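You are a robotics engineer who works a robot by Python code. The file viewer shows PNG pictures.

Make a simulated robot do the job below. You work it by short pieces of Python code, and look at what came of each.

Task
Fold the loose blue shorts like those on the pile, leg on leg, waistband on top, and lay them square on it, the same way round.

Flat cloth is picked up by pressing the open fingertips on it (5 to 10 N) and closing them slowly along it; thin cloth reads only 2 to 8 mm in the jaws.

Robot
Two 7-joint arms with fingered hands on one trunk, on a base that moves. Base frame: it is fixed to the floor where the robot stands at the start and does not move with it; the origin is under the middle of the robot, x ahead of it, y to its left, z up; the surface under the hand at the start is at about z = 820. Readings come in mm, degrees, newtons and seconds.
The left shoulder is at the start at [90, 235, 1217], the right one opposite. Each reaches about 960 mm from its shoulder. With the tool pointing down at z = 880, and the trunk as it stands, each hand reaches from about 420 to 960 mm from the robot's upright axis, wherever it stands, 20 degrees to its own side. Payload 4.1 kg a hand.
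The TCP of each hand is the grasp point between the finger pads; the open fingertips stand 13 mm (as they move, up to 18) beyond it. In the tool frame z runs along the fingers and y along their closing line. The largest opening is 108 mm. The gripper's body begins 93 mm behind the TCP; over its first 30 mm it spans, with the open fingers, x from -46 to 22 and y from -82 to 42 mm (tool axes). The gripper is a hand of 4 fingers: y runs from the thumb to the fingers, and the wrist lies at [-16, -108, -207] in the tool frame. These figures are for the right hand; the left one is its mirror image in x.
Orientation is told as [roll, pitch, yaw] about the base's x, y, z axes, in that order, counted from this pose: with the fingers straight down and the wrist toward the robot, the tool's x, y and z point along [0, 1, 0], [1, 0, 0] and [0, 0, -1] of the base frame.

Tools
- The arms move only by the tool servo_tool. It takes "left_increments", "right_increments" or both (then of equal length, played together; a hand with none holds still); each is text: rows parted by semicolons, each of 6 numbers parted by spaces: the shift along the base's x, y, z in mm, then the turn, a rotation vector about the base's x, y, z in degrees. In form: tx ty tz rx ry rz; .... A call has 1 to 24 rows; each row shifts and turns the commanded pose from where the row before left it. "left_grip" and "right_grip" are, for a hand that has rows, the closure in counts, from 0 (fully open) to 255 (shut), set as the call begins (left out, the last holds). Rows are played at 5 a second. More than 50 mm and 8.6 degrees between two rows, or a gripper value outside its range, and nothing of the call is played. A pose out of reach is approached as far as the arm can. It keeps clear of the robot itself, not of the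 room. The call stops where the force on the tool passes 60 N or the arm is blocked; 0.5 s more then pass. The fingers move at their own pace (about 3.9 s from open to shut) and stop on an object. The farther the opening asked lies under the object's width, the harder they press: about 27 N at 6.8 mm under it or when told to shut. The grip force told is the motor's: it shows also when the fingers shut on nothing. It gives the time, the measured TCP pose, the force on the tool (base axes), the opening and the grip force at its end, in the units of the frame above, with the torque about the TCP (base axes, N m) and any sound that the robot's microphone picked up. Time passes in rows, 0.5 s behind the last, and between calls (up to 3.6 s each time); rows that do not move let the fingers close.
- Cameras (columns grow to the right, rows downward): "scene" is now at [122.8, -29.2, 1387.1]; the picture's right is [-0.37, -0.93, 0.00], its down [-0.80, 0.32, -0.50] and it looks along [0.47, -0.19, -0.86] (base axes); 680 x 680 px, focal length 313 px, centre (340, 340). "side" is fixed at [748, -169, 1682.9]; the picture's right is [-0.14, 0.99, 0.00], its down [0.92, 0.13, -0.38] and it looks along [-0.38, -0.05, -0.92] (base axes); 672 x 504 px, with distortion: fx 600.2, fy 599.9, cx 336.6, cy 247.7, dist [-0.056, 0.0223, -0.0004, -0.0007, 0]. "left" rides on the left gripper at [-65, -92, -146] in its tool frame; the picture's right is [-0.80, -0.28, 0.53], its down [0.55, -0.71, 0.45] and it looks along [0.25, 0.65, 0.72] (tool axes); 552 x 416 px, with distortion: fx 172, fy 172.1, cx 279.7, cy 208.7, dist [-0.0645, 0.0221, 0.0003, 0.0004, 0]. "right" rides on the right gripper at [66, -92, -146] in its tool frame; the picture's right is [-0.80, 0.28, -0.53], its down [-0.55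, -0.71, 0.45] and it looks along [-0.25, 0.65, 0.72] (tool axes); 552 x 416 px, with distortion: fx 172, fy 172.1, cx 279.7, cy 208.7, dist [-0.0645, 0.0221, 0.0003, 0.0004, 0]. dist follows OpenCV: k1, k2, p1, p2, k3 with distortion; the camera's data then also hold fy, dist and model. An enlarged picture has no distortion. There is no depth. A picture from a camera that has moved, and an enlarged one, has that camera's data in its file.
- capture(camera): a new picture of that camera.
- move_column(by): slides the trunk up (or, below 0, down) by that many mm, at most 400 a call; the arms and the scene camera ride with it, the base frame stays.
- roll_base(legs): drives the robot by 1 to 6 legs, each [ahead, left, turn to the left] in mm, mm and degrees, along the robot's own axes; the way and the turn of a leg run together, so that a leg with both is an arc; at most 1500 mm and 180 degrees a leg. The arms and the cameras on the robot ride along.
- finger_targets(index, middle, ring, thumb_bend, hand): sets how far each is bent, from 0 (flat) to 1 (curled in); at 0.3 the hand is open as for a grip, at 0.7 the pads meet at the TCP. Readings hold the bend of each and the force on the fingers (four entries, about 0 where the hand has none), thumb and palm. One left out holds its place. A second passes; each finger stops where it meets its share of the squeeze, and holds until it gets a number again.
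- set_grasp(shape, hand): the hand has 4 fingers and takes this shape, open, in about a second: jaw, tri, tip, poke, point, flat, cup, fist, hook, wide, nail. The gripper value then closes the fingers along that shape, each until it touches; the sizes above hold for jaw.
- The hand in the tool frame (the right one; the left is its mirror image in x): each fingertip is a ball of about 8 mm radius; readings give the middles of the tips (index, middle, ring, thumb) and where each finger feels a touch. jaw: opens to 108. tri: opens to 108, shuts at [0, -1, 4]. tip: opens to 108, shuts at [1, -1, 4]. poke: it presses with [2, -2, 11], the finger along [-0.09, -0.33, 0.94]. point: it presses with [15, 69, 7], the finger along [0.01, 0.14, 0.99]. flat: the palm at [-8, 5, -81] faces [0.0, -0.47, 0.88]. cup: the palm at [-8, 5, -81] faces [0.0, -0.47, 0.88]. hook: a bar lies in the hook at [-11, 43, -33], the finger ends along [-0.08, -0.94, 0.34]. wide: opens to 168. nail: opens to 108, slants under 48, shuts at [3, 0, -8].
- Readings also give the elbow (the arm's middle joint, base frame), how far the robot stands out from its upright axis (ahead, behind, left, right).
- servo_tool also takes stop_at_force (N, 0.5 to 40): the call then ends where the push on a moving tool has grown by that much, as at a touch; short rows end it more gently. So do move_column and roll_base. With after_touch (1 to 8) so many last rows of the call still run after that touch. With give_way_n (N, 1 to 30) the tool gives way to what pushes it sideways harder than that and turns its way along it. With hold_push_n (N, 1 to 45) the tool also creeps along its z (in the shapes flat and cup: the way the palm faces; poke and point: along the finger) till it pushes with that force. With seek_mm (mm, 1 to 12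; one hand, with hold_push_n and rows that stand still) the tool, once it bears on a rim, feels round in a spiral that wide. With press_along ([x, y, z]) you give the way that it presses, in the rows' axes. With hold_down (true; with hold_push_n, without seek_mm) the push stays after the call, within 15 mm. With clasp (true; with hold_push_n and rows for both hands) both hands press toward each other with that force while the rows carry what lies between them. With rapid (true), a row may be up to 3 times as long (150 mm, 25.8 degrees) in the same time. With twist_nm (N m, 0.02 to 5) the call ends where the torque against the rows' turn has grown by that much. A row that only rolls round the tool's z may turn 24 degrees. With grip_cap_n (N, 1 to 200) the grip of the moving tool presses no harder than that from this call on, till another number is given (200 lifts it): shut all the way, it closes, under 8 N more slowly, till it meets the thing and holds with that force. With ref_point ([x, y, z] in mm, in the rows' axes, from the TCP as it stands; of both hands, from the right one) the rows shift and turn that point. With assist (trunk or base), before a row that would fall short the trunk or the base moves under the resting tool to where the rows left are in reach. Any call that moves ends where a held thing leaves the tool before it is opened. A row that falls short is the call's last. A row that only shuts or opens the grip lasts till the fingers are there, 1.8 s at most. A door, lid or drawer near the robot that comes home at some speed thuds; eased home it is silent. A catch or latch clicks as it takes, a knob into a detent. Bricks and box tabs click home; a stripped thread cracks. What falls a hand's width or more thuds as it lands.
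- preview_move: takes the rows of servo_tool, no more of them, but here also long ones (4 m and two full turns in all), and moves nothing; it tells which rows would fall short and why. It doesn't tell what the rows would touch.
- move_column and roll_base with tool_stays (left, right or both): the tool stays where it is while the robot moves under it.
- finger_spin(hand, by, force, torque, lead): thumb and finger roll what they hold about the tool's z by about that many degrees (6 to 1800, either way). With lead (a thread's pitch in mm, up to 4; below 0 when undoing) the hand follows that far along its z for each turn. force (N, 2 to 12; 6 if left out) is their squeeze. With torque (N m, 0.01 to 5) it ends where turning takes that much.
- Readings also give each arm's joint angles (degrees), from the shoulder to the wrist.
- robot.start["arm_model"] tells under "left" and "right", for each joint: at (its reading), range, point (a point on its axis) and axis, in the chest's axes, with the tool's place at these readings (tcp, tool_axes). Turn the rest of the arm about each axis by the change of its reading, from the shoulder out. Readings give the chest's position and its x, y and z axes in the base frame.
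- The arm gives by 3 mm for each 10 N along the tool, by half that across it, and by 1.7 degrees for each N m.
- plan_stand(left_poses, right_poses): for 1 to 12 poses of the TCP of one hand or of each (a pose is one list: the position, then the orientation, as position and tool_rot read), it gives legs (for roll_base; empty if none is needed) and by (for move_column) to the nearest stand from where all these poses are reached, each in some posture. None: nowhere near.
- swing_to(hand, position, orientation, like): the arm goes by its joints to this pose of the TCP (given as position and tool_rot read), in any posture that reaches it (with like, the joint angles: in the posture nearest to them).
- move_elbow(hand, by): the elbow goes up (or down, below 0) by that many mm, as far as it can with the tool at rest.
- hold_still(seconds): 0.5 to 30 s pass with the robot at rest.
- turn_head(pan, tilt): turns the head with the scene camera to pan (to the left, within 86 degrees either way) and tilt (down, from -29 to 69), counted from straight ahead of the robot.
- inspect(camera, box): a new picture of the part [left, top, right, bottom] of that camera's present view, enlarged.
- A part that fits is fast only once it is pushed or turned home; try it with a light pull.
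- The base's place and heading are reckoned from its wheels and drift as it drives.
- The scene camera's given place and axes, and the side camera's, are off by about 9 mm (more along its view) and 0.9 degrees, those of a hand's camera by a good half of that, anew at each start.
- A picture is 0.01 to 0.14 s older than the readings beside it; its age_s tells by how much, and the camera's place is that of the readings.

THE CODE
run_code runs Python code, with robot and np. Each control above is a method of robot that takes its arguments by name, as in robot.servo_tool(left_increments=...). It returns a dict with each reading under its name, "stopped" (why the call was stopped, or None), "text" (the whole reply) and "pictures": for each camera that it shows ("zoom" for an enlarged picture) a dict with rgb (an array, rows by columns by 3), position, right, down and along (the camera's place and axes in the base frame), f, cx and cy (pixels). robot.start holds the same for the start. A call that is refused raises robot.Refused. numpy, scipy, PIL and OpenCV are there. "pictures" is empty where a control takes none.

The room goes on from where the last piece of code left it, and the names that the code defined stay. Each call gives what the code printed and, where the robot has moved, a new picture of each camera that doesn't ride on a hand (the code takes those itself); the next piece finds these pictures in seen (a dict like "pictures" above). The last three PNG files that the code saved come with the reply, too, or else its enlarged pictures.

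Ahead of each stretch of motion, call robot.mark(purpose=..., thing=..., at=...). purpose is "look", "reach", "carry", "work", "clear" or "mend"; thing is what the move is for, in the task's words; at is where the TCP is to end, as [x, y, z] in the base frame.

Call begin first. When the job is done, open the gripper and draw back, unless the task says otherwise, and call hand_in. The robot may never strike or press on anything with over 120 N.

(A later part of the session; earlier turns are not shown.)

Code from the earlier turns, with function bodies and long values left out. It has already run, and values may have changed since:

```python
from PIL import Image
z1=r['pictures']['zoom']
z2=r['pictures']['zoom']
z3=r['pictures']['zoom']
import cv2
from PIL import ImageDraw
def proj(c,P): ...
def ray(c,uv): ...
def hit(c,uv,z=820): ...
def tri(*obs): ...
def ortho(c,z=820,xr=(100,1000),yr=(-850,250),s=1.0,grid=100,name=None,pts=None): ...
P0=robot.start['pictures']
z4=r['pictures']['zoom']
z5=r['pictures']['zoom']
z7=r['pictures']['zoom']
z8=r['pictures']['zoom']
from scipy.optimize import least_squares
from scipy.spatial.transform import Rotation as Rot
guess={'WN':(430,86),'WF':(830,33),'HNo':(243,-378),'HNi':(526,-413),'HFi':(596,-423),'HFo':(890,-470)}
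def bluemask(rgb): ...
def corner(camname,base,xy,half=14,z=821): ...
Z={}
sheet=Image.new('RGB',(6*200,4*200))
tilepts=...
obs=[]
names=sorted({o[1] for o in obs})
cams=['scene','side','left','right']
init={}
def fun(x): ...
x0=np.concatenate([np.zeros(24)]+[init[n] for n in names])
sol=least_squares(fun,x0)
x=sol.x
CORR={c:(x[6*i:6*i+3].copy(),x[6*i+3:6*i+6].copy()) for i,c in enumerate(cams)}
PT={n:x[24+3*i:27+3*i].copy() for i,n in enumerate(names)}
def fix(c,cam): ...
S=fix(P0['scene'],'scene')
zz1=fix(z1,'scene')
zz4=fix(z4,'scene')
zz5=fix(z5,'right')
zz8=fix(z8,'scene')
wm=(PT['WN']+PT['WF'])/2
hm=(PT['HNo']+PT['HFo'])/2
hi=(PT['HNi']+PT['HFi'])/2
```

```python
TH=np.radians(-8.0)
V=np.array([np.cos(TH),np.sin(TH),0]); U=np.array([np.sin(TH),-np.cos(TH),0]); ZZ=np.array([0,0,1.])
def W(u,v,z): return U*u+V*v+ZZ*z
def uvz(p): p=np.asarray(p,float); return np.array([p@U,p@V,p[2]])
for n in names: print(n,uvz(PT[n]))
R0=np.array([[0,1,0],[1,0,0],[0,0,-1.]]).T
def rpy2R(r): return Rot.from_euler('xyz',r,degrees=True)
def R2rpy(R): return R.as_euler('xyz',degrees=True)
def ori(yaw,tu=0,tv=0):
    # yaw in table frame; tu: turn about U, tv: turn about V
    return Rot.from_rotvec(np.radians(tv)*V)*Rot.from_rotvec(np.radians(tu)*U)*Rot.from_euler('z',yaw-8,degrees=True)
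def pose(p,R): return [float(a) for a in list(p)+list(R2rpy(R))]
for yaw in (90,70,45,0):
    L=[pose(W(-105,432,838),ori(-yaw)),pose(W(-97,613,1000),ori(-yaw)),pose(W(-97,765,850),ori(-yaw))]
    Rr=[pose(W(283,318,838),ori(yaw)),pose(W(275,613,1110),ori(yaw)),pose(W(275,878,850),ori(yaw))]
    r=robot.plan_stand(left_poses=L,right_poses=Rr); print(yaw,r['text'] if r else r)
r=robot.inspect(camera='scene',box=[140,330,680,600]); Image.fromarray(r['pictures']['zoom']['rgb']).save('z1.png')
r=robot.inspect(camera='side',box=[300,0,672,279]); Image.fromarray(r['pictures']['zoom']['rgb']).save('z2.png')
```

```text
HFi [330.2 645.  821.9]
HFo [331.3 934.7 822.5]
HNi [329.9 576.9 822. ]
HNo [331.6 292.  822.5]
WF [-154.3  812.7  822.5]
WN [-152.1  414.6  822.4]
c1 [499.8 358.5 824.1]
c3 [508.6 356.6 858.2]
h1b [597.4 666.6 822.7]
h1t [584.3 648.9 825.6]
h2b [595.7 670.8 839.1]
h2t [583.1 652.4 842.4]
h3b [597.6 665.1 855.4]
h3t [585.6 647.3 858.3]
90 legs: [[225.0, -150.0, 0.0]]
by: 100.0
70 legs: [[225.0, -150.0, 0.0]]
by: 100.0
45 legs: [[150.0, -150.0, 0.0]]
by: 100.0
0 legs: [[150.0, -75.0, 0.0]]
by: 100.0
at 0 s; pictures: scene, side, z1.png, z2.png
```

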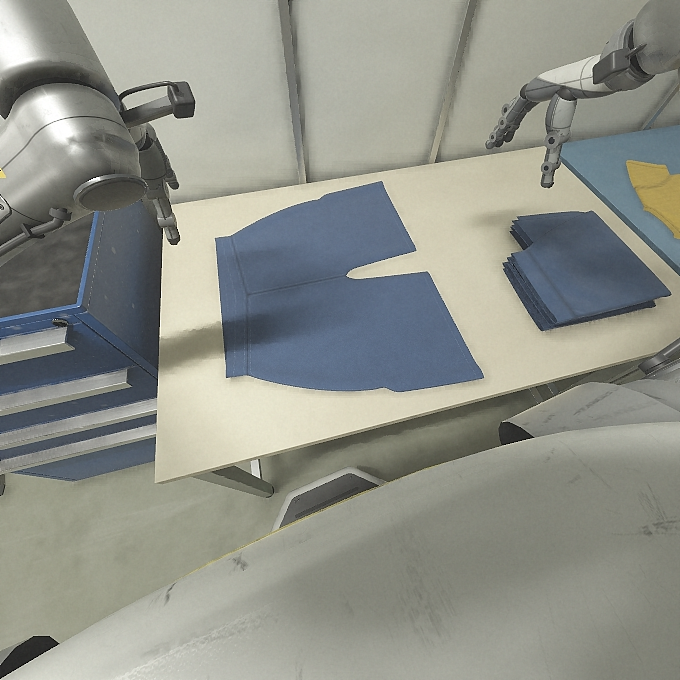

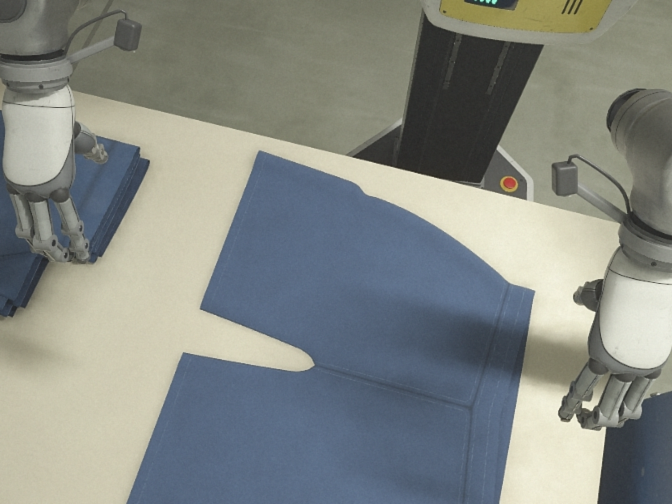

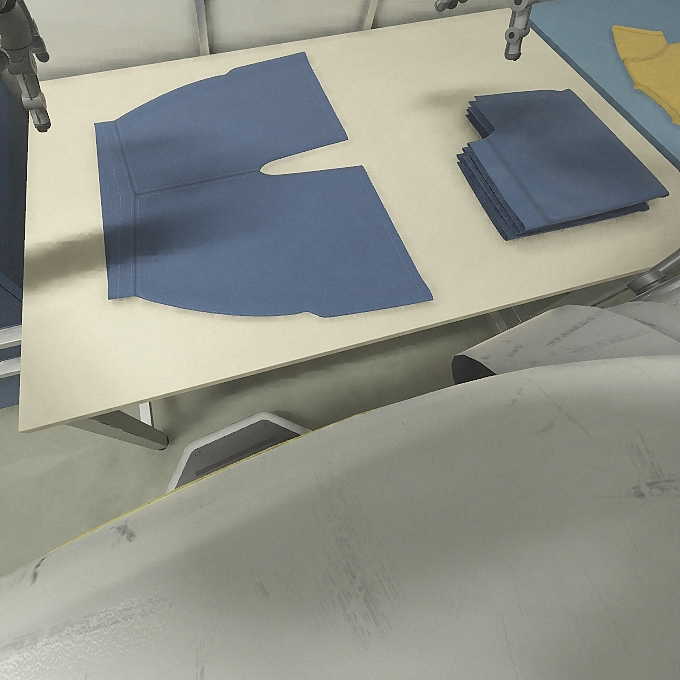

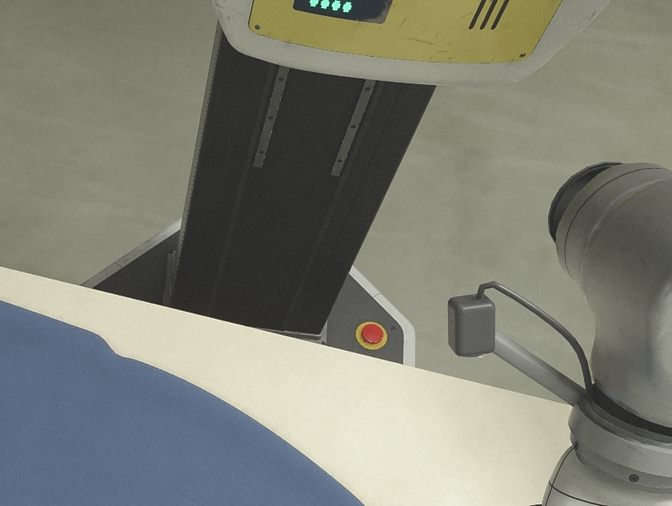

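```python
AM=robot.start['arm_model']
def rod(a,t):
    K=np.array([[0,-a[2],a[1]],[a[2],0,-a[0]],[-a[1],a[0],0]]); return np.eye(3)+np.sin(t)*K+(1-np.cos(t))*K@K
MM={h:{k:np.array(AM[h][k],float) for k in ['at','range','point','axis','tcp','tool_axes']} for h in AM}
for h in MM: MM[h]['axis']/=np.linalg.norm(MM[h]['axis'],axis=1)[:,None]
def fk(h,q):
    m=MM[h];R=np.eye(3);t=np.zeros(3);ps=[];ax=[]
    for i in range(7):
        ps.append(R@m['point'][i]+t);ax.append(R@m['axis'][i])
        Ri=rod(m['axis'][i],np.radians(q[i]-m['at'][i])); t=t+R@(m['point'][i]-Ri@m['point'][i]); R=R@Ri
    return R@m['tcp']+t,R@m['tool_axes'].T,np.array(ps),np.array(ax)
def chest(bu,bv,head,dz):
    # head: heading in table frame
    Rc=Rot.from_euler('z',head-8,degrees=True).as_matrix()
    return W(bu,bv,1202+dz)+Rc@np.array([6,-1.5,0]),Rc
def ik(h,p,R,ch,q0,wmid=0.02,it=40):
    c,Rc=ch; pt=Rc.T@(p-c); Rt=Rc.T@R.as_matrix()@R0
    q=np.array(q0,float);lo,hi=MM[h]['range'].T; mid=(lo+hi)/2; half=(hi-lo)/2
    for k in range(it):
        t,Rr,ps,ax=fk(h,q)
        e=np.concatenate([pt-t,200*Rot.from_matrix(Rt@Rr.T).as_rotvec()])
        J=np.concatenate([np.cross(ax,t-ps),200*ax],1).T
        s=(q-mid)/half; w=1/(1+ (np.abs(s)>0.9)*30*(np.abs(s)-0.9)/0.1)
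        Jw=J*w; Ji=(Jw.T)@np.linalg.inv(Jw@J.T+25*np.eye(6))
        g=-wmid*np.sign(s)*np.abs(s)**5*(k<it-8)*5
        dq=Ji@e+(np.eye(7)-Ji@J)@g
        n=np.abs(dq).max(); 
        if n>0.3: dq*=0.3/n
        q=np.clip(q+np.degrees(dq),lo,hi)
    t,Rr,ps,ax=fk(h,q)
    err=np.linalg.norm(pt-t)+3*np.degrees(np.linalg.norm(Rot.from_matrix(Rt@Rr.T).as_rotvec()))
    return q,err,ps
def margin(h,q): lo,hi=MM[h]['range'].T; return np.minimum(q-lo,hi-q).min()
def sols(h,p,R,ch,n=30,seed=0):
    rng=np.random.default_rng(seed);lo,hi=MM[h]['range'].T;out=[]
    for i in range(n):
        q,e,ps=ik(h,p,R,ch,lo+(hi-lo)*(0.1+0.8*rng.random(7)),it=60)
        if e<2 and all(np.abs(q-o[0]).max()>15 for o in out): out.append((q,ps))
    return sorted(out,key=lambda o:-margin(h,o[0]))
ch=chest(90,200,0,100)
for h,p,R in [('right',W(283,318,838),ori(90)),('right',W(275,878,850),ori(90)),('left',W(-105,432,838),ori(-90)),('left',W(-97,765,850),ori(-90))]:
    print(h,uvz(p))
    for q,ps in sols(h,p,R,ch): print('  ',q,round(margin(h,q)),ps[3],ps[5])
```

```text
right [283. 318. 838.]
   [ -42.8   37.7   -8.6  134.9 -118.5   73.3  101.5] 9 [-169.8 -444.5 -229. ] [ 128.2 -299.7 -257. ]
   [ -19.8   68.8  -42.3  136.6 -122.7   41.8  130.1] 7 [  -5.4 -584.8 -149.2] [ 128.2 -299.7 -257. ]
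   [  37.6   72.  -133.3  139.7  -38.6  -30.6   48.7] 4 [ 208.5 -583.   -99. ] [ 128.2 -299.7 -257. ]
   [162.6 143.  108.3 142.8  13.2 -34.  -19.1] 1 [   7.8 -576.1 -101.1] [ 128.3 -299.7 -257. ]
   [  34.2   73.6 -102.1  144.  -163.3   30.6 -170.7] 0 [ 206.6 -584.5  -96.4] [ 128.3 -299.7 -257. ]
right [275. 878. 850.]
   [ 58.6  42.7 -69.5  70.9 110.  -55.1 -66.3] 54 [ 396.5 -419.6 -116. ] [ 688.3 -291.7 -245. ]
   [ 50.6  36.  -54.5  45.6 -73.7  67.1  90.9] 44 [ 381.4 -395.8 -172.5] [ 688.2 -291.7 -245. ]
   [ 44.7  33.3 -38.6  71.2  84.8 -73.8 -63.3] 41 [ 362.2 -393.  -202.9] [ 688.3 -291.7 -245. ]
   [ 45.5  30.3 -33.1  44.9 -93.4  75.9  91.7] 39 [ 369.6 -375.5 -205.3] [ 688.2 -291.7 -245. ]
   [  70.5   41.9 -112.    54.2  -16.4   46.6   73.8] 35 [ 422.2 -399.9  -70.1] [ 688.2 -291.7 -245. ]
   [  42.9   25.1  -17.3   45.3 -108.2   82.6   90.7] 32 [ 362.6 -354.2 -226.5] [ 688.2 -291.7 -245. ]
   [  77.7   -8.5  109.4   48.1  -49.9  -91.5 -123.5] 15 [ 435.2 -125.7 -105.4] [ 688.3 -291.7 -245. ]
   [ 78.6 -10.3 124.2  69.6 121.7  92.9  33.5] 13 [ 429.1 -112.  -109.9] [ 688.2 -291.7 -245. ]
   [ 68.2 -12.9 103.2  67.4 137.3 101.1  41.4] 10 [ 406.  -116.4 -163.6] [ 688.2 -291.7 -245. ]
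   [  89.3   27.1 -143.    52.2 -157.4  -48.2 -114.2] 4 [ 467.8 -285.6    8. ] [ 688.3 -291.7 -245. ]
left [-105.  432.  838.]
   [ -21.1   40.2  -12.3  126.8 -113.9   77.7  112.2] 17 [ -40.   478.  -283.8] [ 242.3  304.7 -257.1]
   [ -11.9   57.4  -29.4  127.  -109.6   58.6  121.9] 17 [  26.6  554.3 -218.3] [ 242.3  304.7 -257.1]
   [  18.1   73.7  -68.7  128.1 -110.9   32.6  138.3] 16 [ 157.1  595.  -120. ] [ 242.3  304.7 -257.1]
   [  63.3   67.8 -117.6  134.  -154.3   18.  -160.9] 10 [315.4 541.9 -31.7] [ 242.2  304.7 -257.1]
   [  48.8   73.7 -124.6  137.2  -12.1  -19.9   37.2] 7 [246.  579.1 -62.1] [ 242.2  304.7 -257.1]
left [-97. 765. 850.]
   [ 50.8  54.3 -77.4  78.5 -61.7  46.  100.8] 65 [ 338.6  494.5 -120.8] [ 575.3  296.7 -245.1]
   [ 40.1  49.5 -56.2  77.  -77.8  58.  105.7] 57 [ 311.7  486.3 -176.1] [ 575.3  296.7 -245.1]
   [ 31.5  41.4 -35.8  76.4 -92.9  71.2 106.8] 44 [ 286.3  459.3 -232.7] [ 575.3  296.7 -245.1]
   [ 41.7  52.7 -58.3 101.2  90.2 -54.5 -47.7] 43 [ 311.4  499.2 -157.6] [ 575.2  296.7 -245.1]
   [ 28.9  41.  -35.3 100.4  78.2 -73.5 -49.9] 42 [ 272.8  460.3 -243.1] [ 575.2  296.7 -245.1]
   [  70.6   55.2 -113.5   84.1  -25.    29.    79.1] 33 [383.7 474.7 -35.2] [ 575.2  296.7 -245.1]
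   [  88.7  -15.2  131.9   77.9  -62.8  -91.  -146.4] 8 [423.3  65.8 -60.3] [ 575.2  296.7 -245.1]
   [  94.9   37.5 -141.5   83.  -153.8  -29.4 -125.9] 6 [454.2 340.9  64.4] [ 575.2  296.7 -245.1]
   [ 86.9 -19.  136.2  99.5 119.7  95.7  13.5] 4 [408.1  47.3 -78.9] [ 575.2  296.7 -245.1]
at 0 s; pictures: none, as the robot has not moved
```

```python
last=dict(robot.start)
def cur(h,r=None):
    r=r or last
    return np.array(r[h+'_position'],float),rpy2R(r[h+'_tool_rot'])
def rows(p0,Ra,seq):
    out=[]
    for p,R in seq:
        d=np.concatenate([p-p0,np.degrees((R*Ra.inv()).as_rotvec())]); out.append(' '.join('%.2f'%a for a in d)); p0,Ra=p,R
    return '; '.join(out)
def virt(seq,bu,bv,head,dz):
    Rb=Rot.from_euler('z',head-8,degrees=True)
    return [(Rb.inv().apply(p-W(bu,bv,dz)),Rb.inv()*R) for p,R in seq]
def arc(u0,u1,v0,v1,H,n,z0,z1,Ra,Rb):
    out=[]
    for i in range(1,n+1):
        a=np.pi*i/n; s=i/n
        out.append((W(u0+(u1-u0)*s,(v0+v1)/2-(v1-v0)/2*np.cos(a),z0+(z1-z0)*s+H*np.sin(a)),Rot.from_rotvec((Rb*Ra.inv()).as_rotvec()*s)*Ra))
    return out
Ls=[(W(-114,432,900),ori(-90)),(W(-114,432,835),ori(-90))]+arc(-97,-97,432,765,165,8,835,850,ori(-90),ori(-90))
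Rs=[(W(292,318,900),ori(84)),(W(292,318,835),ori(84))]+arc(275,275,318,880,275,8,835,850,ori(84),ori(90))
for st in [(90,190,0,80),(90,170,0,40),(60,190,0,40),(90,200,0,100),(90,160,0,0)]:
    r=robot.preview_move(left_increments=rows(*cur('left'),virt(Ls,*st)),right_increments=rows(*cur('right'),virt(Rs,*st)))
    print(st,r['text'],'\n')
```

```text
(90, 190, 0, 80) left hand would fall short: row 1, 2, 4, 5, 6 (row 1: joint 3, 4 at its end (1 is at the shoulder); short by 304.0 mm and 59.0 degrees; another posture of the arm reaches the last pose; with assist the robot looks for a place from which the rows are in reach)
right hand would fall short: row 1, 2, 3, 4, 5, 6 (row 1: joint 3, 4 at its end (1 is at the shoulder); short by 167.0 mm and 27.0 degrees; another posture of the arm reaches the last pose; with assist the robot looks for a place from which the rows are in reach)
left fingertips at the last pose, as now bent (base frame): [[565.0, 127.0, 767.0], [584.0, 126.0, 767.0], [602.0, 126.0, 771.0], [581.0, 249.0, 769.0]]
right fingertips at the last pose, as now bent (base frame): [[680.0, -123.0, 767.0], [699.0, -122.0, 767.0], [717.0, -122.0, 771.0], [696.0, -245.0, 769.0]] 

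(90, 170, 0, 40) left hand would fall short: row 1, 2, 3, 4, 5, 6, 7 (row 1: joint 3, 4 at its end (1 is at the shoulder); short by 270.0 mm and 57.0 degrees; another posture of the arm reaches the last pose; with assist the robot looks for a place from which the rows are in reach)
right hand would fall short: row 1, 2, 3, 4, 5 (row 1: joint 3, 4 at its end (1 is at the shoulder); short by 162.0 mm and 27.0 degrees; another posture of the arm reaches the last pose; with assist the robot looks for a place from which the rows are in reach)
left fingertips at the last pose, as now bent (base frame): [[585.0, 127.0, 807.0], [604.0, 126.0, 807.0], [622.0, 126.0, 811.0], [601.0, 249.0, 809.0]]
right fingertips at the last pose, as now bent (base frame): [[700.0, -123.0, 807.0], [719.0, -122.0, 807.0], [737.0, -122.0, 811.0], [716.0, -245.0, 809.0]] 

(60, 190, 0, 40) left hand would fall short: row 1, 2, 3, 4, 5, 6, 7 (row 1: joint 3, 4 at its end (1 is at the shoulder); short by 284.0 mm and 59.0 degrees; another posture of the arm reaches the last pose; with assist the robot looks for a place from which the rows are in reach)
right hand would fall short: row 1, 2, 3, 4, 5 (row 1: joint 3, 4 at its end (1 is at the shoulder); short by 141.0 mm and 24.0 degrees; another posture of the arm reaches the last pose; with assist the robot looks for a place from which the rows are in reach)
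left fingertips at the last pose, as now bent (base frame): [[565.0, 97.0, 807.0], [584.0, 96.0, 807.0], [602.0, 96.0, 811.0], [581.0, 219.0, 809.0]]
right fingertips at the last pose, as now bent (base frame): [[680.0, -153.0, 807.0], [699.0, -152.0, 807.0], [717.0, -152.0, 811.0], [696.0, -275.0, 809.0]] 

(90, 200, 0, 100) left hand would fall short: row 1, 2, 4, 5, 6 (row 1: joint 3, 4 at its end (1 is at the shoulder); short by 317.0 mm and 59.0 degrees; another posture of the arm reaches the last pose; with assist the robot looks for a place from which the rows are in reach)
right hand would fall short: row 1, 2, 3, 4, 5, 6, 7, 8, 9, 10 (row 1: joint 1, 4 at its end (1 is at the shoulder); short by 134.0 mm and 20.0 degrees; another posture of the arm reaches the last pose; with assist the robot looks for a place from which the rows are in reach)
left fingertips at the last pose, as now bent (base frame): [[555.0, 127.0, 747.0], [574.0, 126.0, 747.0], [592.0, 126.0, 751.0], [571.0, 249.0, 749.0]]
right fingertips at the last pose, as now bent (base frame): [[670.0, -123.0, 747.0], [689.0, -122.0, 747.0], [707.0, -122.0, 751.0], [686.0, -245.0, 749.0]] 

(90, 160, 0, 0) left hand would fall short: row 1, 2, 3, 4, 5, 6, 7 (row 1: joint 3, 4 at its end (1 is at the shoulder); short by 252.0 mm and 57.0 degrees; another posture of the arm reaches the last pose; with assist the robot looks for a place from which the rows are in reach)
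right hand would fall short: row 1, 2, 3, 4, 5 (row 1: joint 3, 4 at its end (1 is at the shoulder); short by 161.0 mm and 29.0 degrees; another posture of the arm reaches the last pose; with assist the robot looks for a place from which the rows are in reach)
left fingertips at the last pose, as now bent (base frame): [[595.0, 127.0, 847.0], [614.0, 126.0, 847.0], [632.0, 126.0, 851.0], [611.0, 249.0, 849.0]]
right fingertips at the last pose, as now bent (base frame): [[710.0, -123.0, 847.0], [729.0, -122.0, 847.0], [747.0, -122.0, 851.0], [726.0, -245.0, 849.0]]
at 0 s; pictures: scene, side
```

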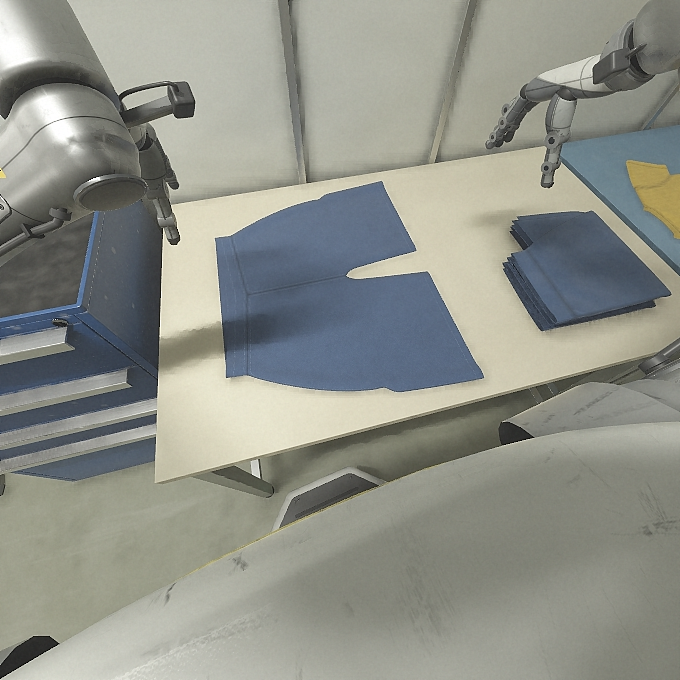

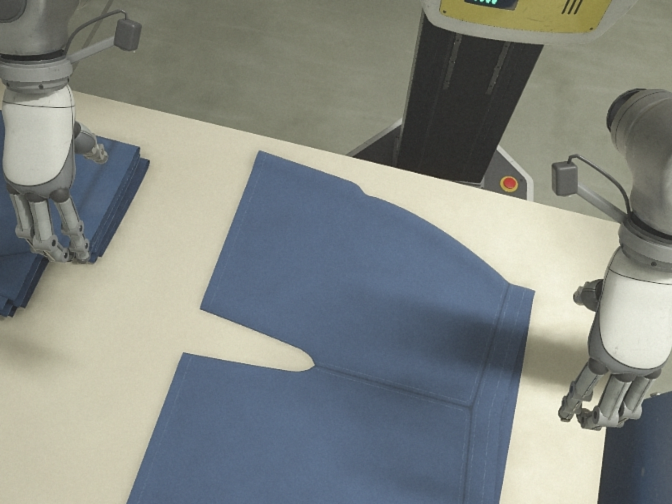

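```python
Ls=[(W(-114,432,900),ori(-90)),(W(-114,432,835),ori(-90))]+arc(-97,-97,432,765,165,8,835,850,ori(-90),ori(-90))
Rs=[(W(292,318,900),ori(84)),(W(292,318,835),ori(84))]+arc(275,275,318,880,275,8,835,850,ori(84),ori(90))
def two(seq,st): return seq[:6]+virt(seq[5:],*st)
r=robot.preview_move(left_increments=rows(*cur('left'),two(Ls,(80,150,8,0))),right_increments=rows(*cur('right'),two(Rs,(80,150,8,0))))
print(r['text'])
ch=chest(0,0,8,0)
for h,seq in [('left',Ls),('right',Rs)]:
    print(h)
    for q,ps in sols(h,*seq[0],ch): print('  ',q,round(margin(h,q)),ps[3],ps[5])
    q=np.array(last[h+'_joint angles']); p0,Ra=cur(h)
    print(' follow')
    for s in np.linspace(0,1,9)[1:]:
        q,e,ps=ik(h,p0+(seq[0][0]-p0)*s,Rot.from_rotvec((seq[0][1]*Ra.inv()).as_rotvec()*s)*Ra,ch,q,it=20); print('  ',q,round(e),ps[3])
```

```text
every row is in reach
left fingertips at the last pose, as now bent (base frame): [[615.0, 32.0, 847.0], [634.0, 28.0, 847.0], [652.0, 25.0, 851.0], [648.0, 150.0, 849.0]]
right fingertips at the last pose, as now bent (base frame): [[694.0, -232.0, 847.0], [713.0, -234.0, 847.0], [731.0, -236.0, 851.0], [693.0, -355.0, 849.0]]
left
   [  37.1   36.5  -34.6  109.6 -100.    83.7  140.5] 31 [ 322.3  426.  -227.1] [468.8 159.1 -95.1]
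   [ 56.6  52.1 -64.6 110.2 -85.3  56.5 141.9] 30 [367.7 475.1 -94.7] [468.8 159.1 -95.1]
   [ 100.6   51.5 -129.8  117.7  -23.2   11.2   94.5] 17 [414.8 408.4 122.9] [468.8 159.2 -95.1]
   [ 118.6   35.9 -135.   115.3 -148.4  -13.5 -119.7] 12 [419.8 282.  212.4] [468.8 159.1 -95.1]
   [ 37.8  40.5 -42.  132.5  76.2 -80.2 -17.3] 12 [ 319.4  445.3 -213.5] [468.8 159.2 -95.1]
   [ 81.   58.1 -96.2 133.6  80.7 -32.1  -7.7] 10 [392.7 467.8  36. ] [468.8 159.2 -95.1]
 follow
   [ 69.3  45.4 -56.5 131.8  51.7 -97.2  78.9] 0 [420.1 418.7 -41.1]
   [ 68.6  50.4 -60.9 134.9  51.9 -85.2  70.9] 0 [404.4 446.7 -33.9]
   [ 66.5  53.6 -63.3 136.6  52.3 -75.4  60.7] 0 [389.8 466.5 -37.5]
   [ 64.   55.6 -64.7 137.3  54.4 -67.1  48.6] 0 [377.2 480.5 -45.3]
   [ 62.2  56.9 -66.3 137.2  58.4 -60.   35.2] 0 [368.2 489.6 -50.6]
   [ 61.6  57.6 -68.5 136.5  64.5 -54.3  20.5] 0 [364.1 493.7 -52.6]
   [ 61.8  57.4 -71.  135.2  72.2 -50.8   4.8] 0 [364.9 492.5 -53.8]
   [ 62.2  56.2 -73.1 133.4  80.5 -49.8 -11.4] 0 [369.7 486.2 -57.2]
right
   [-32.2  71.6  14.2 129.4 -79.4  64.7 119.3] 15 [ -34.7 -597.7  -93.2] [ 257.9 -440.9  -95. ]
   [-26.2  58.8  18.8 129.6 -84.9  80.  121.9] 14 [ -39.9 -565.4 -171.9] [ 257.9 -440.9  -95. ]
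   [  92.     9.8  133.3  131.1  -86.  -105.2  158. ] 10 [ 470.9 -208.2    7.9] [ 257.9 -440.9  -95. ]
   [160.9 101.9 137.5 134.8 -24.6  13.8  60.3] 9 [  99.  -589.6  160.2] [ 257.8 -440.8  -95. ]
   [  50.8  114.  -103.4  135.8  -45.7   22.    84.3] 8 [  66.  -600.8  126.1] [ 257.8 -440.8  -95. ]
   [ -41.   139.6   -4.3  134.8 -148.1  -18.4 -146. ] 7 [ 208.2 -506.6  229.4] [ 257.9 -440.9  -95. ]
 follow
   [  0.5 140.4 -38.4 131.5  31.9   2.   87.9] 0 [  88.1 -496.7  283.7]
   [  5.4 136.3 -45.  133.9  23.1   4.2  84. ] 0 [  73.5 -517.6  264.1]
   [  9.8 132.8 -51.8 135.5  13.7   6.9  81. ] 0 [  63.6 -534.8  244.6]
   [ 13.8 129.4 -58.4 136.3   3.4   9.8  79.2] 0 [  57.8 -550.   224.6]
   [ 17.8 125.9 -64.8 136.6  -7.7  12.7  78.7] 0 [  55.4 -564.1  203.3]
   [ 20.7 122.5 -70.1 136.9 -17.6  15.3  77.6] 0 [  57.5 -576.3  182.3]
   [ 20.6 118.9 -72.5 137.  -26.5  17.2  76.2] 0 [  64.9 -586.8  161.7]
   [ 16.4 114.8 -70.2 136.8 -36.7  19.1  77.1] 0 [  75.8 -596.7  138.1]
at 0 s; pictures: scene, side
```

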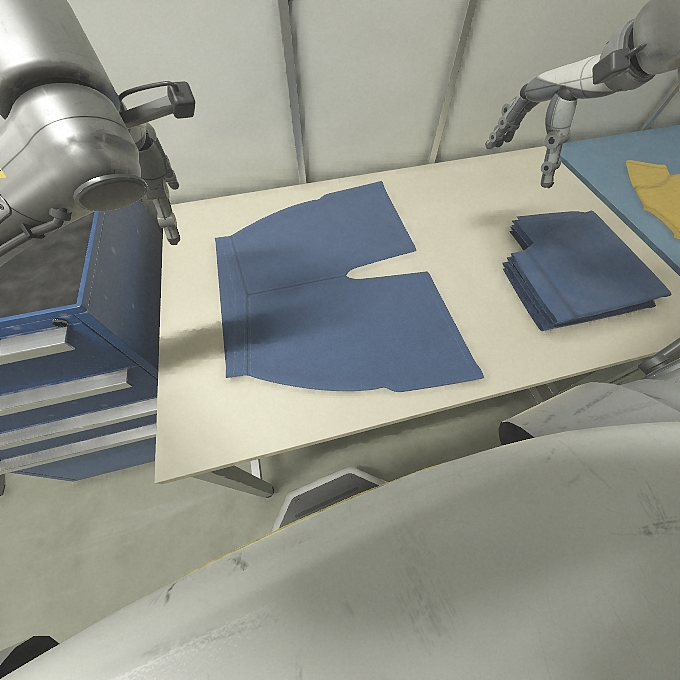

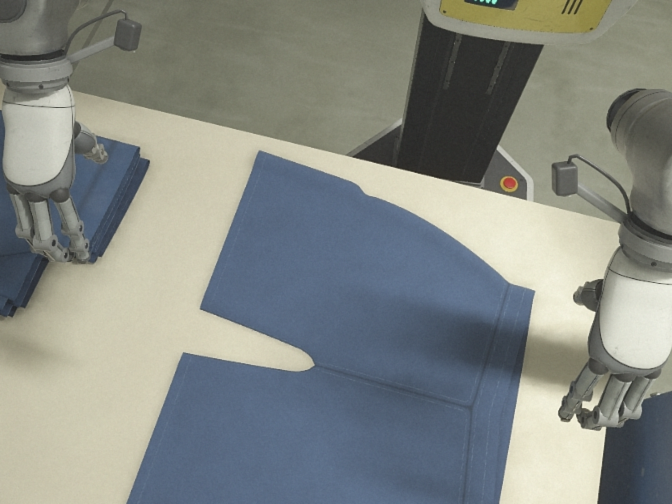

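```python
from scipy.interpolate import PchipInterpolator
def slerp(Ra,Rb,s): return Rot.from_rotvec((Rb*Ra.inv()).as_rotvec()*s)*Ra
def line(a,b,n,ease=True):
    out=[]
    for i in range(1,n+1):
        s=i/n
        if ease: s=0.5*s+0.5*(3*s*s-2*s**3)
        out.append((a[0]+(b[0]-a[0])*s,slerp(a[1],b[1],s)))
    return out
def show(r,keys=('position','force','grip_width','gripper_force','joint angles')):
    print('stopped',r['stopped'],'clock',r['clock'])
    for h in ('left','right'):
        print(h,'uvz',uvz(r[h+'_position']),'rot',r[h+'_tool_rot'],'F',r[h+'_force'],'w',r[h+'_grip_width'],'gf',r[h+'_gripper_force'],'q',r[h+'_joint angles'],'ff',r[h+'_finger forces'])
def go(L=None,R=None,**kw):
    global last
    if L is not None: kw['left_increments']=rows(*cur('left'),L)
    if R is not None: kw['right_increments']=rows(*cur('right'),R)
    last=robot.servo_tool(**kw); show(last); return last
pl=(W(-105,429,868),ori(-94)); pr=(W(283,319,868),ori(84))
robot.mark(purpose='reach',thing='near leg of the loose blue shorts, waist and hem corners',at=[float(a) for a in W(283,319,838)])
r=go(line(cur('left'),pl,15),line(cur('right'),pr,15),left_grip=125,right_grip=125)
print(r['text'])
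def hands(name='h.png'):
    a=robot.capture(camera='left')['pictures']['left'];b=robot.capture(camera='right')['pictures']['right']
    I=Image.new('RGB',(1104,416));I.paste(Image.fromarray(a['rgb']),(0,0));I.paste(Image.fromarray(b['rgb']),(552,0));I.save(name);return a,b
a,b=hands()
```

```text
stopped None clock 4.2
left uvz [-106.3  427.7  868.7] rot [-0.1, 0.1, -101.8] F [-0.8, -1.2, 1.5] w 55.4 gf 0.0 q [52.2, 50.6, -65.3, 130.8, 78.5, -58.0, -18.2] ff [0.0, 0.0, 0.0, 0.0, 0.0, 0.0]
right uvz [282.  317.5 869.3] rot [0.2, -0.2, 75.8] F [2.8, 1.6, 0.7] w 54.9 gf 0.1 q [-51.6, 117.4, -9.2, 138.3, -6.1, 7.6, 46.8] ff [0.1, 0.1, 0.0, 0.0, 0.0, 0.1]
clock: 4.2
left_position: [438.3, 45.7, 868.7]
left_tool_rot: [-0.1, 0.1, -101.8]
left_force: [-0.8, -1.2, 1.5]
left_ft_torque: [0.51, -0.31, 0.05]
left_grip_width: 55.4
left_gripper_force: 0.0
left_shape: jaw
left_bend: [0.5, 0.49, 0.5, 0.48]
left_finger forces: [0.0, 0.0, 0.0, 0.0, 0.0, 0.0]
left_fingertips: [[-9.7, 34.9, 5.2], [9.4, 35.2, 4.1], [26.7, 36.1, 0.2], [3.0, -36.3, 3.1]]
left_joint angles: [52.2, 50.6, -65.3, 130.8, 78.5, -58.0, -18.2]
left_elbow: [360.0, 473.0, 1082.0]
right_position: [275.2, -323.4, 869.3]
right_tool_rot: [0.2, -0.2, 75.8]
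right_force: [2.8, 1.6, 0.7]
right_ft_torque: [-0.64, 0.6, 0.17]
right_grip_width: 54.9
right_gripper_force: 0.1
right_shape: jaw
right_bend: [0.5, 0.49, 0.49, 0.49]
right_finger forces: [0.1, 0.1, 0.0, 0.0, 0.0, 0.1]
right_fingertips: [[8.5, 35.0, 3.9], [-10.4, 35.1, 4.3], [-26.2, 36.0, 0.0], [-3.4, -35.3, 3.0]]
right_joint angles: [-51.6, 117.4, -9.2, 138.3, -6.1, 7.6, 46.8]
right_elbow: [122.0, -593.0, 1338.0]
left joints allow a turn about the tool's z of: [200.0, -100.0]
right joints allow a turn about the tool's z of: [10.0, -70.0]
trunk travel left (down, up): [-711.0, 229.0]
robot x, y, heading: [-0.3, 1.7, 0.1]
stands out: [520.0, 290.0, 540.0, 680.0]
chest position: [3.1, -1.1, 1204.4]
chest axes: [[1.0, 0.0, -0.0026], [0.0, 1.0, 0.0009], [0.0026, -0.0009, 1.0]]
head pan, tilt: [-21.9, 59.6]
at 4 s; pictures: scene, side, h.png
```

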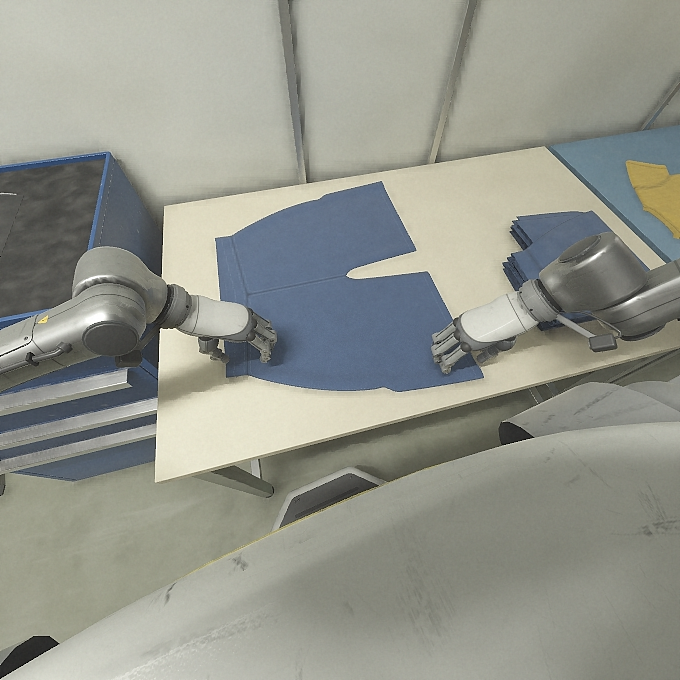

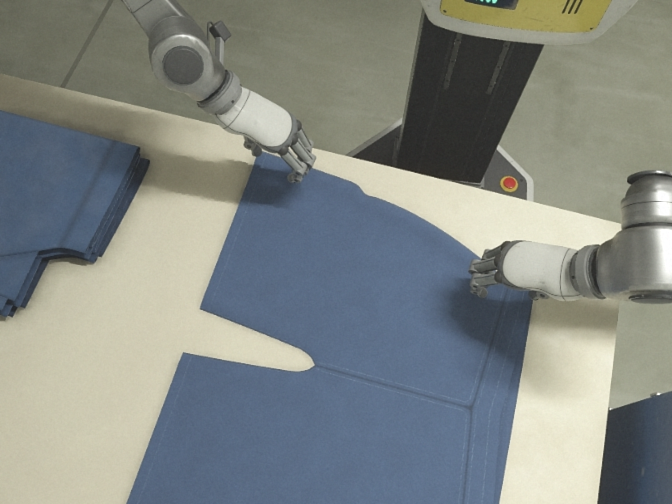

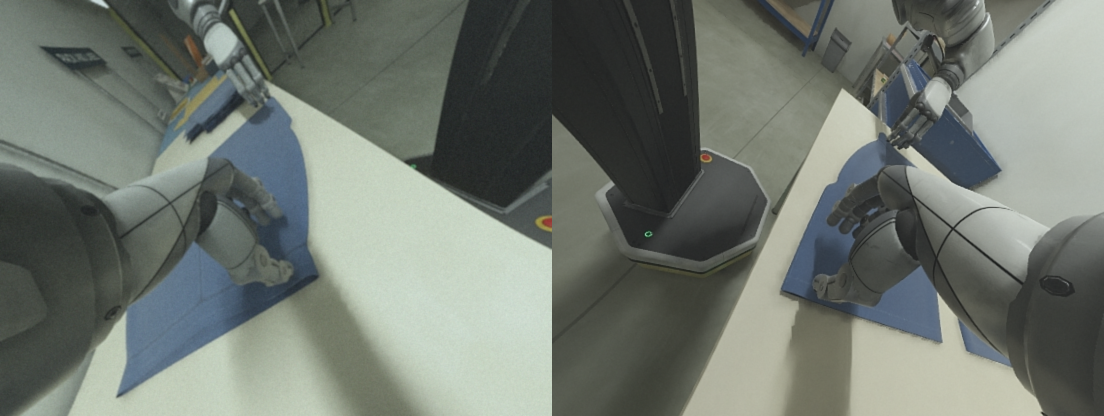

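```python
def orthoT(c,z=822,ur=(-250,900),vr=(200,1000),s=1.0,grid=50,name=None,pts=None):
    us=np.arange(ur[0],ur[1],1/s);vs=np.arange(vr[1],vr[0],-1/s)
    Vv,Uu=np.meshgrid(vs,us,indexing='ij')
    P=Uu[...,None]*U+Vv[...,None]*V+ZZ*z
    uv=proj(c,P).astype(np.float32)
    I=Image.fromarray(cv2.remap(c['rgb'],uv[...,0],uv[...,1],cv2.INTER_CUBIC));D=ImageDraw.Draw(I,'RGBA')
    if grid:
        for v in np.arange(np.ceil(vr[0]/grid)*grid,vr[1],grid):
            D.line([(0,(vr[1]-v)*s),(I.width,(vr[1]-v)*s)],fill=(255,0,0,60));D.text((2,(vr[1]-v)*s),str(int(v)),fill=(255,0,0,255))
        for u in np.arange(np.ceil(ur[0]/grid)*grid,ur[1],grid):
            D.line([((u-ur[0])*s,0),((u-ur[0])*s,I.height)],fill=(255,0,0,60));D.text(((u-ur[0])*s+2,2),str(int(u)),fill=(255,0,0,255))
    if pts is not None:
        for p in pts:
            a=(p[0]-ur[0])*s;b=(vr[1]-p[1])*s; D.ellipse([a-4,b-4,a+4,b+4],outline=(255,255,0,255))
    if name: I.save(name)
    return I
def tips(h,r=None):
    p,R=cur(h,r); M=R.as_matrix()@R0
    return np.array([p+M@np.array(t) for t in (r or last)[h+'_fingertips']])
def zoom(cam,box): return robot.inspect(camera=cam,box=box)['pictures']['zoom']
def side_by(ims,name):
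    I=Image.new('RGB',(sum(i.width for i in ims),max(i.height for i in ims)));x=0
    for i in ims: I.paste(i,(x,0));x+=i.width
    I.save(name)
a=zoom('left',[200,170,380,305]); b=zoom('right',[200,200,380,335])
side_by([Image.fromarray(a['rgb']),Image.fromarray(b['rgb'])],'z1.png')
side_by([orthoT(a,z=823,ur=(-190,-30),vr=(360,500),s=3.5,grid=20,pts=[uvz(t) for t in tips('left')]),orthoT(b,z=823,ur=(210,370),vr=(250,390),s=3.5,grid=20,pts=[uvz(t) for t in tips('right')])],'o1.png')
pileside=zoom('side',[0,90,320,330])
orthoT(fix(pileside,'side'),z=866,ur=(450,820),vr=(320,700),s=2,name='o2.png')
```

```text
at 4 s; pictures: z1.png, o1.png, o2.png
```

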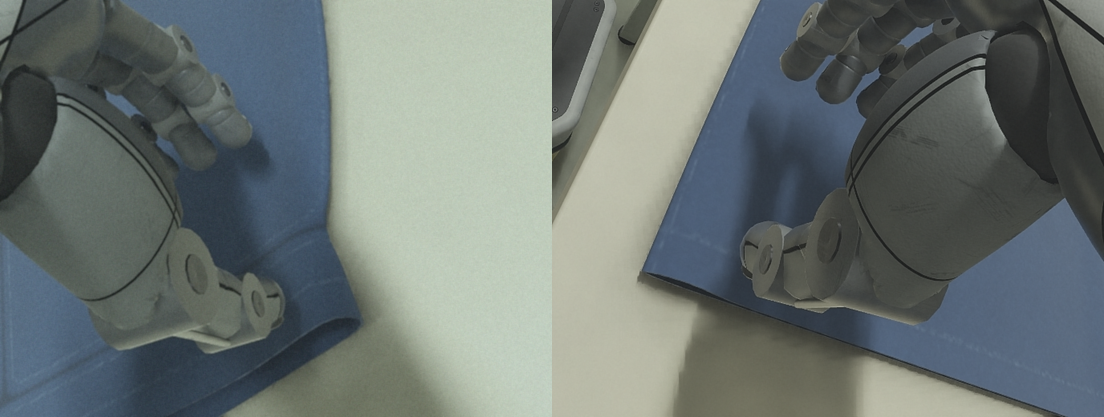

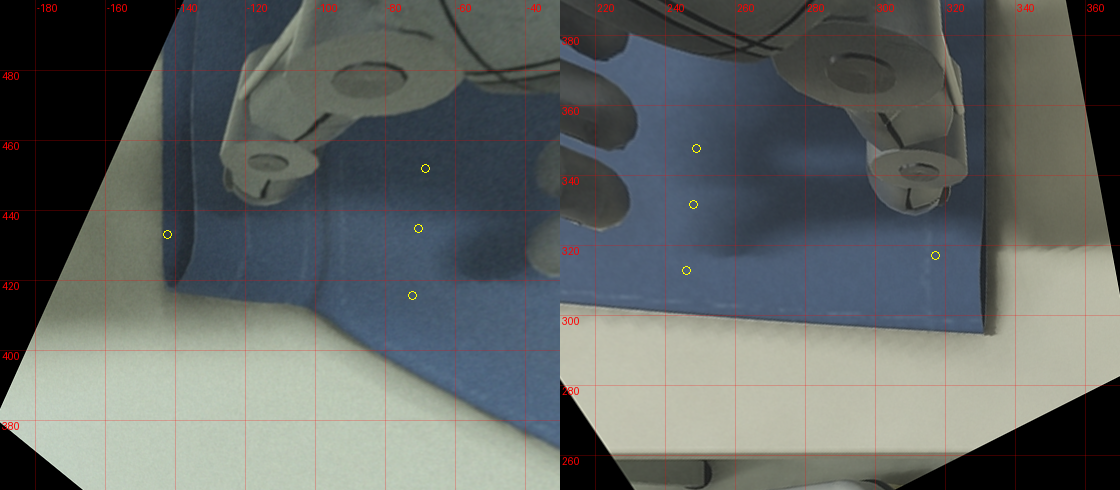

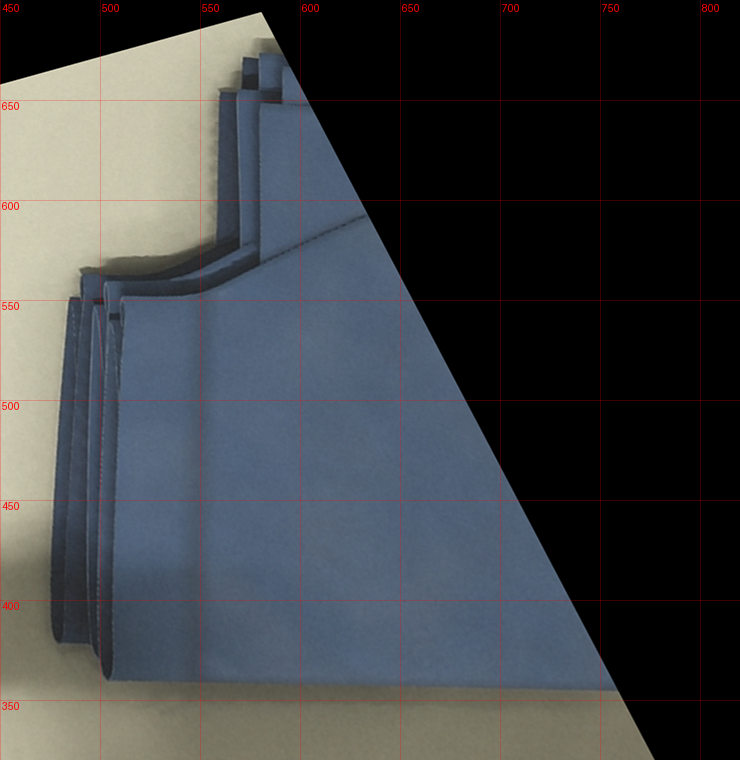

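```python
pl=(W(-96,430,845),ori(-94)); pr=(W(281,319,845),ori(84))
r=go(line(cur('left'),pl,3),line(cur('right'),pr,3))
Z6='; '.join(['0 0 0 0 0 0']*6)
last=robot.servo_tool(left_increments=Z6,right_increments=Z6,hold_push_n=7); show(last); print(last['text'])
a=zoom('left',[200,150,380,285]); b=zoom('right',[200,150,380,285])
side_by([Image.fromarray(a['rgb']),Image.fromarray(b['rgb'])],'z1.png')
```

```text
stopped None clock 5.4
left uvz [-95.7 429.8 845.2] rot [-0.2, 0.2, -102.3] F [-0.6, -1.0, 2.6] w 55.4 gf 0.0 q [51.0, 48.0, -67.2, 128.3, 76.0, -57.4, -19.1] ff [0.0, 0.1, 0.1, 0.1, 0.0, 0.0]
right uvz [281.8 318.5 850.7] rot [-0.2, 0.1, 76.4] F [2.4, 1.0, 1.5] w 54.9 gf 0.0 q [-66.2, 118.6, 4.8, 142.5, 28.7, 0.4, 11.8] ff [0.1, 0.0, 0.0, 0.1, 0.1, 0.1]
stopped None clock 6.0
left uvz [-95.3 429.9 843.4] rot [-0.2, 0.2, -102.3] F [-0.4, -0.9, 2.1] w 55.4 gf 0.0 q [50.9, 47.9, -67.3, 128.1, 75.8, -57.3, -19.2] ff [0.0, 0.0, 0.0, 0.1, 0.0, 0.0]
right uvz [283.  317.5 848.9] rot [-0.2, 0.2, 76.3] F [3.8, 3.4, 1.2] w 54.9 gf 0.1 q [-67.5, 118.4, 5.8, 142.3, 28.5, 0.3, 11.6] ff [0.0, 0.1, 0.0, 0.0, 0.0, 0.0]
clock: 6.0
left_position: [439.0, 34.5, 843.4]
left_tool_rot: [-0.2, 0.2, -102.3]
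left_force: [-0.4, -0.9, 2.1]
left_mean force: [-0.49, -1.0, 2.11]
left_ft_torque: [0.54, -0.15, -0.11]
left_grip_width: 55.4
left_gripper_force: 0.0
left_shape: jaw
left_bend: [0.5, 0.49, 0.5, 0.48]
left_finger forces: [0.0, 0.0, 0.0, 0.1, 0.0, 0.0]
left_fingertips: [[-9.7, 34.9, 5.2], [9.4, 35.2, 4.1], [26.7, 36.1, 0.2], [3.0, -36.3, 3.1]]
left_joint angles: [50.9, 47.9, -67.3, 128.1, 75.8, -57.3, -19.2]
left_elbow: [361.0, 461.0, 1064.0]
right_position: [275.0, -324.4, 848.9]
right_tool_rot: [-0.2, 0.2, 76.3]
right_force: [3.8, 3.4, 1.2]
right_mean force: [2.99, 2.22, 0.88]
right_ft_torque: [-0.81, 0.63, 0.39]
right_grip_width: 54.9
right_gripper_force: 0.1
right_shape: jaw
right_bend: [0.5, 0.49, 0.49, 0.49]
right_finger forces: [0.0, 0.1, 0.0, 0.0, 0.0, 0.0]
right_fingertips: [[8.5, 35.0, 3.9], [-10.4, 35.1, 4.3], [-26.2, 36.0, 0.0], [-3.4, -35.3, 3.0]]
right_joint angles: [-67.5, 118.4, 5.8, 142.3, 28.5, 0.3, 11.6]
right_elbow: [133.0, -593.0, 1329.0]
right hand out of reach, approached as far as the arm can: row 2 (row 2: joint 1, 4 at its end (1 is at the shoulder); short by 0.0 mm and 0.0 degrees)
left joints allow a turn about the tool's z of: [240.0, -100.0]
right joints allow a turn about the tool's z of: [0.0, -50.0]
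trunk travel left (down, up): [-711.0, 229.0]
robot x, y, heading: [-0.3, 1.7, 0.1]
stands out: [520.0, 290.0, 530.0, 680.0]
chest position: [3.3, -1.3, 1204.3]
chest axes: [[1.0, 0.0, -0.0028], [0.0, 1.0, 0.001], [0.0028, -0.001, 1.0]]
head pan, tilt: [-21.9, 59.6]
at 6 s; pictures: scene, side, z1.png
```

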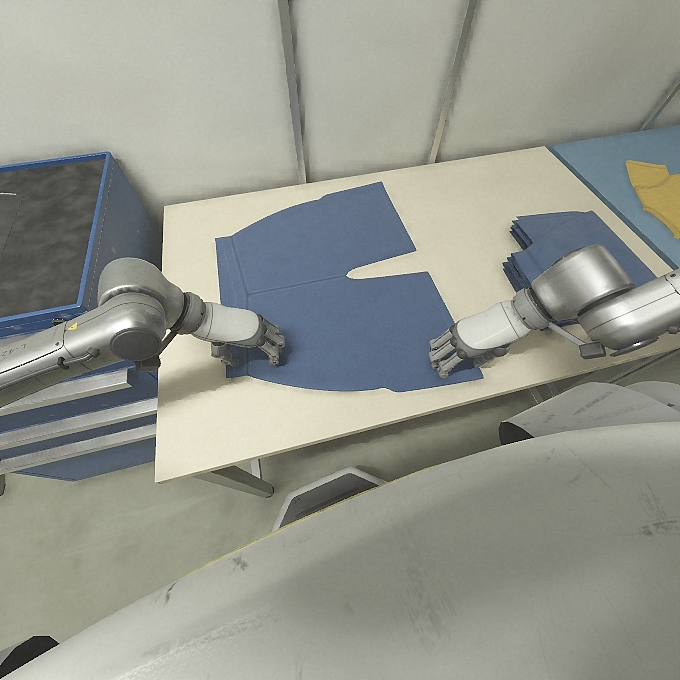

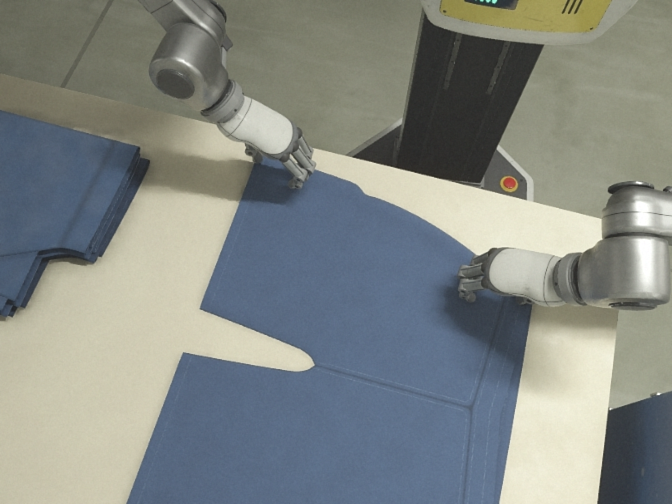

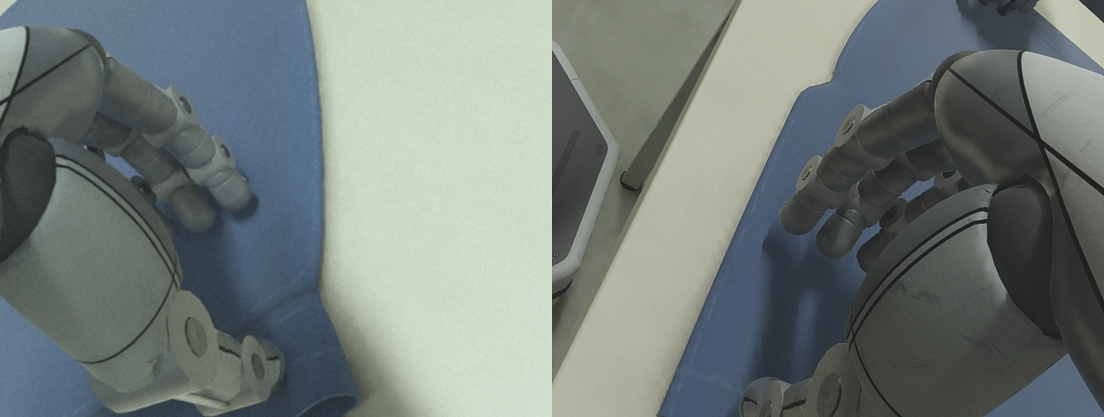

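```python
def chest_now(r=None):
    r=r or last
    return np.array(r['chest position'],float),np.array(r['chest axes'],float).T
def selfmotion(h,q,sgn,n=60,step=4):
    q=np.array(q,float); t0,Rr0,_,_=fk(h,q); prev=None; out=[]
    for k in range(n):
        for j in range(3):
            t,Rr,ps,ax=fk(h,q)
            J=np.concatenate([np.cross(ax,t-ps),200*ax],1).T
            e=np.concatenate([t0-t,200*Rot.from_matrix(Rr0@Rr.T).as_rotvec()])
            q=q+np.degrees(np.linalg.pinv(J)@e)
        nv=np.linalg.svd(J)[2][-1]
        if prev is None: nv=nv*np.sign(nv[4])*sgn
        elif nv@prev<0: nv=-nv
        prev=nv; out.append((q.copy(),ps[3].copy())); q=q+nv*step
    return out
for q,e in selfmotion('right',last['right_joint angles'],-1,n=90)[::4]: print(q,e,round(margin('right',q)))
```

```text
[-67.5 118.4   5.8 142.3  28.5   0.3  11.6] [ 129.1 -591.7  125.7] -1
[-69.4 118.3   6.7 140.2  17.1   2.1  22.2] [ 128.6 -592.4  123.7] -3
[-72.3 117.9   9.3 138.    6.    3.8  32.7] [ 126.8 -593.6  120.6] -6
[-76.3 117.3  13.6 135.6  -4.4   5.5  42.9] [ 123.8 -595.3  116.6] -10
[-81.9 116.5  19.9 133.4 -13.8   7.3  52.2] [ 119.9 -597.1  112.1] -16
[-89.2 115.7  28.2 131.5 -21.7   8.9  60.1] [ 115.6 -598.9  107.5] -23
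[-98.1 115.   37.9 129.9 -28.   10.4  66.1] [ 111.4 -600.4  103.2] -32
[-107.9  114.6   48.5  128.6  -32.9   11.7   70.7] [ 107.6 -601.6   99.5] -42
[-118.2  114.3   59.3  127.6  -37.    12.8   74.3] [ 104.2 -602.6   96.2] -52
[-128.8  114.1   70.3  126.8  -40.6   13.8   77.3] [ 101.1 -603.4   93.2] -63
[-139.5  114.1   81.4  126.2  -43.8   14.8   79.9] [  98.  -604.1   90.3] -73
[-150.2  114.2   92.6  125.8  -46.9   15.8   82.3] [  94.9 -604.9   87.2] -84
[-160.9  114.5  103.8  125.5  -50.    16.8   84.7] [  91.5 -605.6   83.9] -95
[-171.5  114.9  115.   125.4  -53.1   18.    87.2] [  87.4 -606.5   79.9] -106
[-181.9  115.7  126.2  125.3  -56.5   19.5   89.9] [  82.3 -607.4   74.9] -116
[-191.9  116.9  137.4  125.3  -60.3   21.5   93. ] [  75.2 -608.3   67.9] -126
[-201.1  119.1  148.6  125.3  -64.7   24.5   96.7] [  64.5 -609.1   57.2] -135
[-208.7  122.8  159.3  125.3  -70.    29.2  101. ] [  47.5 -608.8   39.3] -143
[-213.5  128.8  168.7  125.2  -75.8   36.4  105.2] [  22.6 -605.    10.2] -147
[-215.3  136.9  176.3  125.   -81.4   45.8  108.3] [  -6.3 -594.4  -30.2] -149
[-215.   146.   182.5  124.9  -86.1   56.2  109.9] [ -32.5 -575.2  -77.2] -149
[-213.5  155.4  188.   124.8  -90.4   67.   110.3] [ -51.7 -547.6 -126.5] -148
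[-211.3  164.9  193.2  124.7  -94.4   77.8  109.8] [ -61.9 -512.8 -174.8] -145
at 6 s; pictures: none, as the robot has not moved
```

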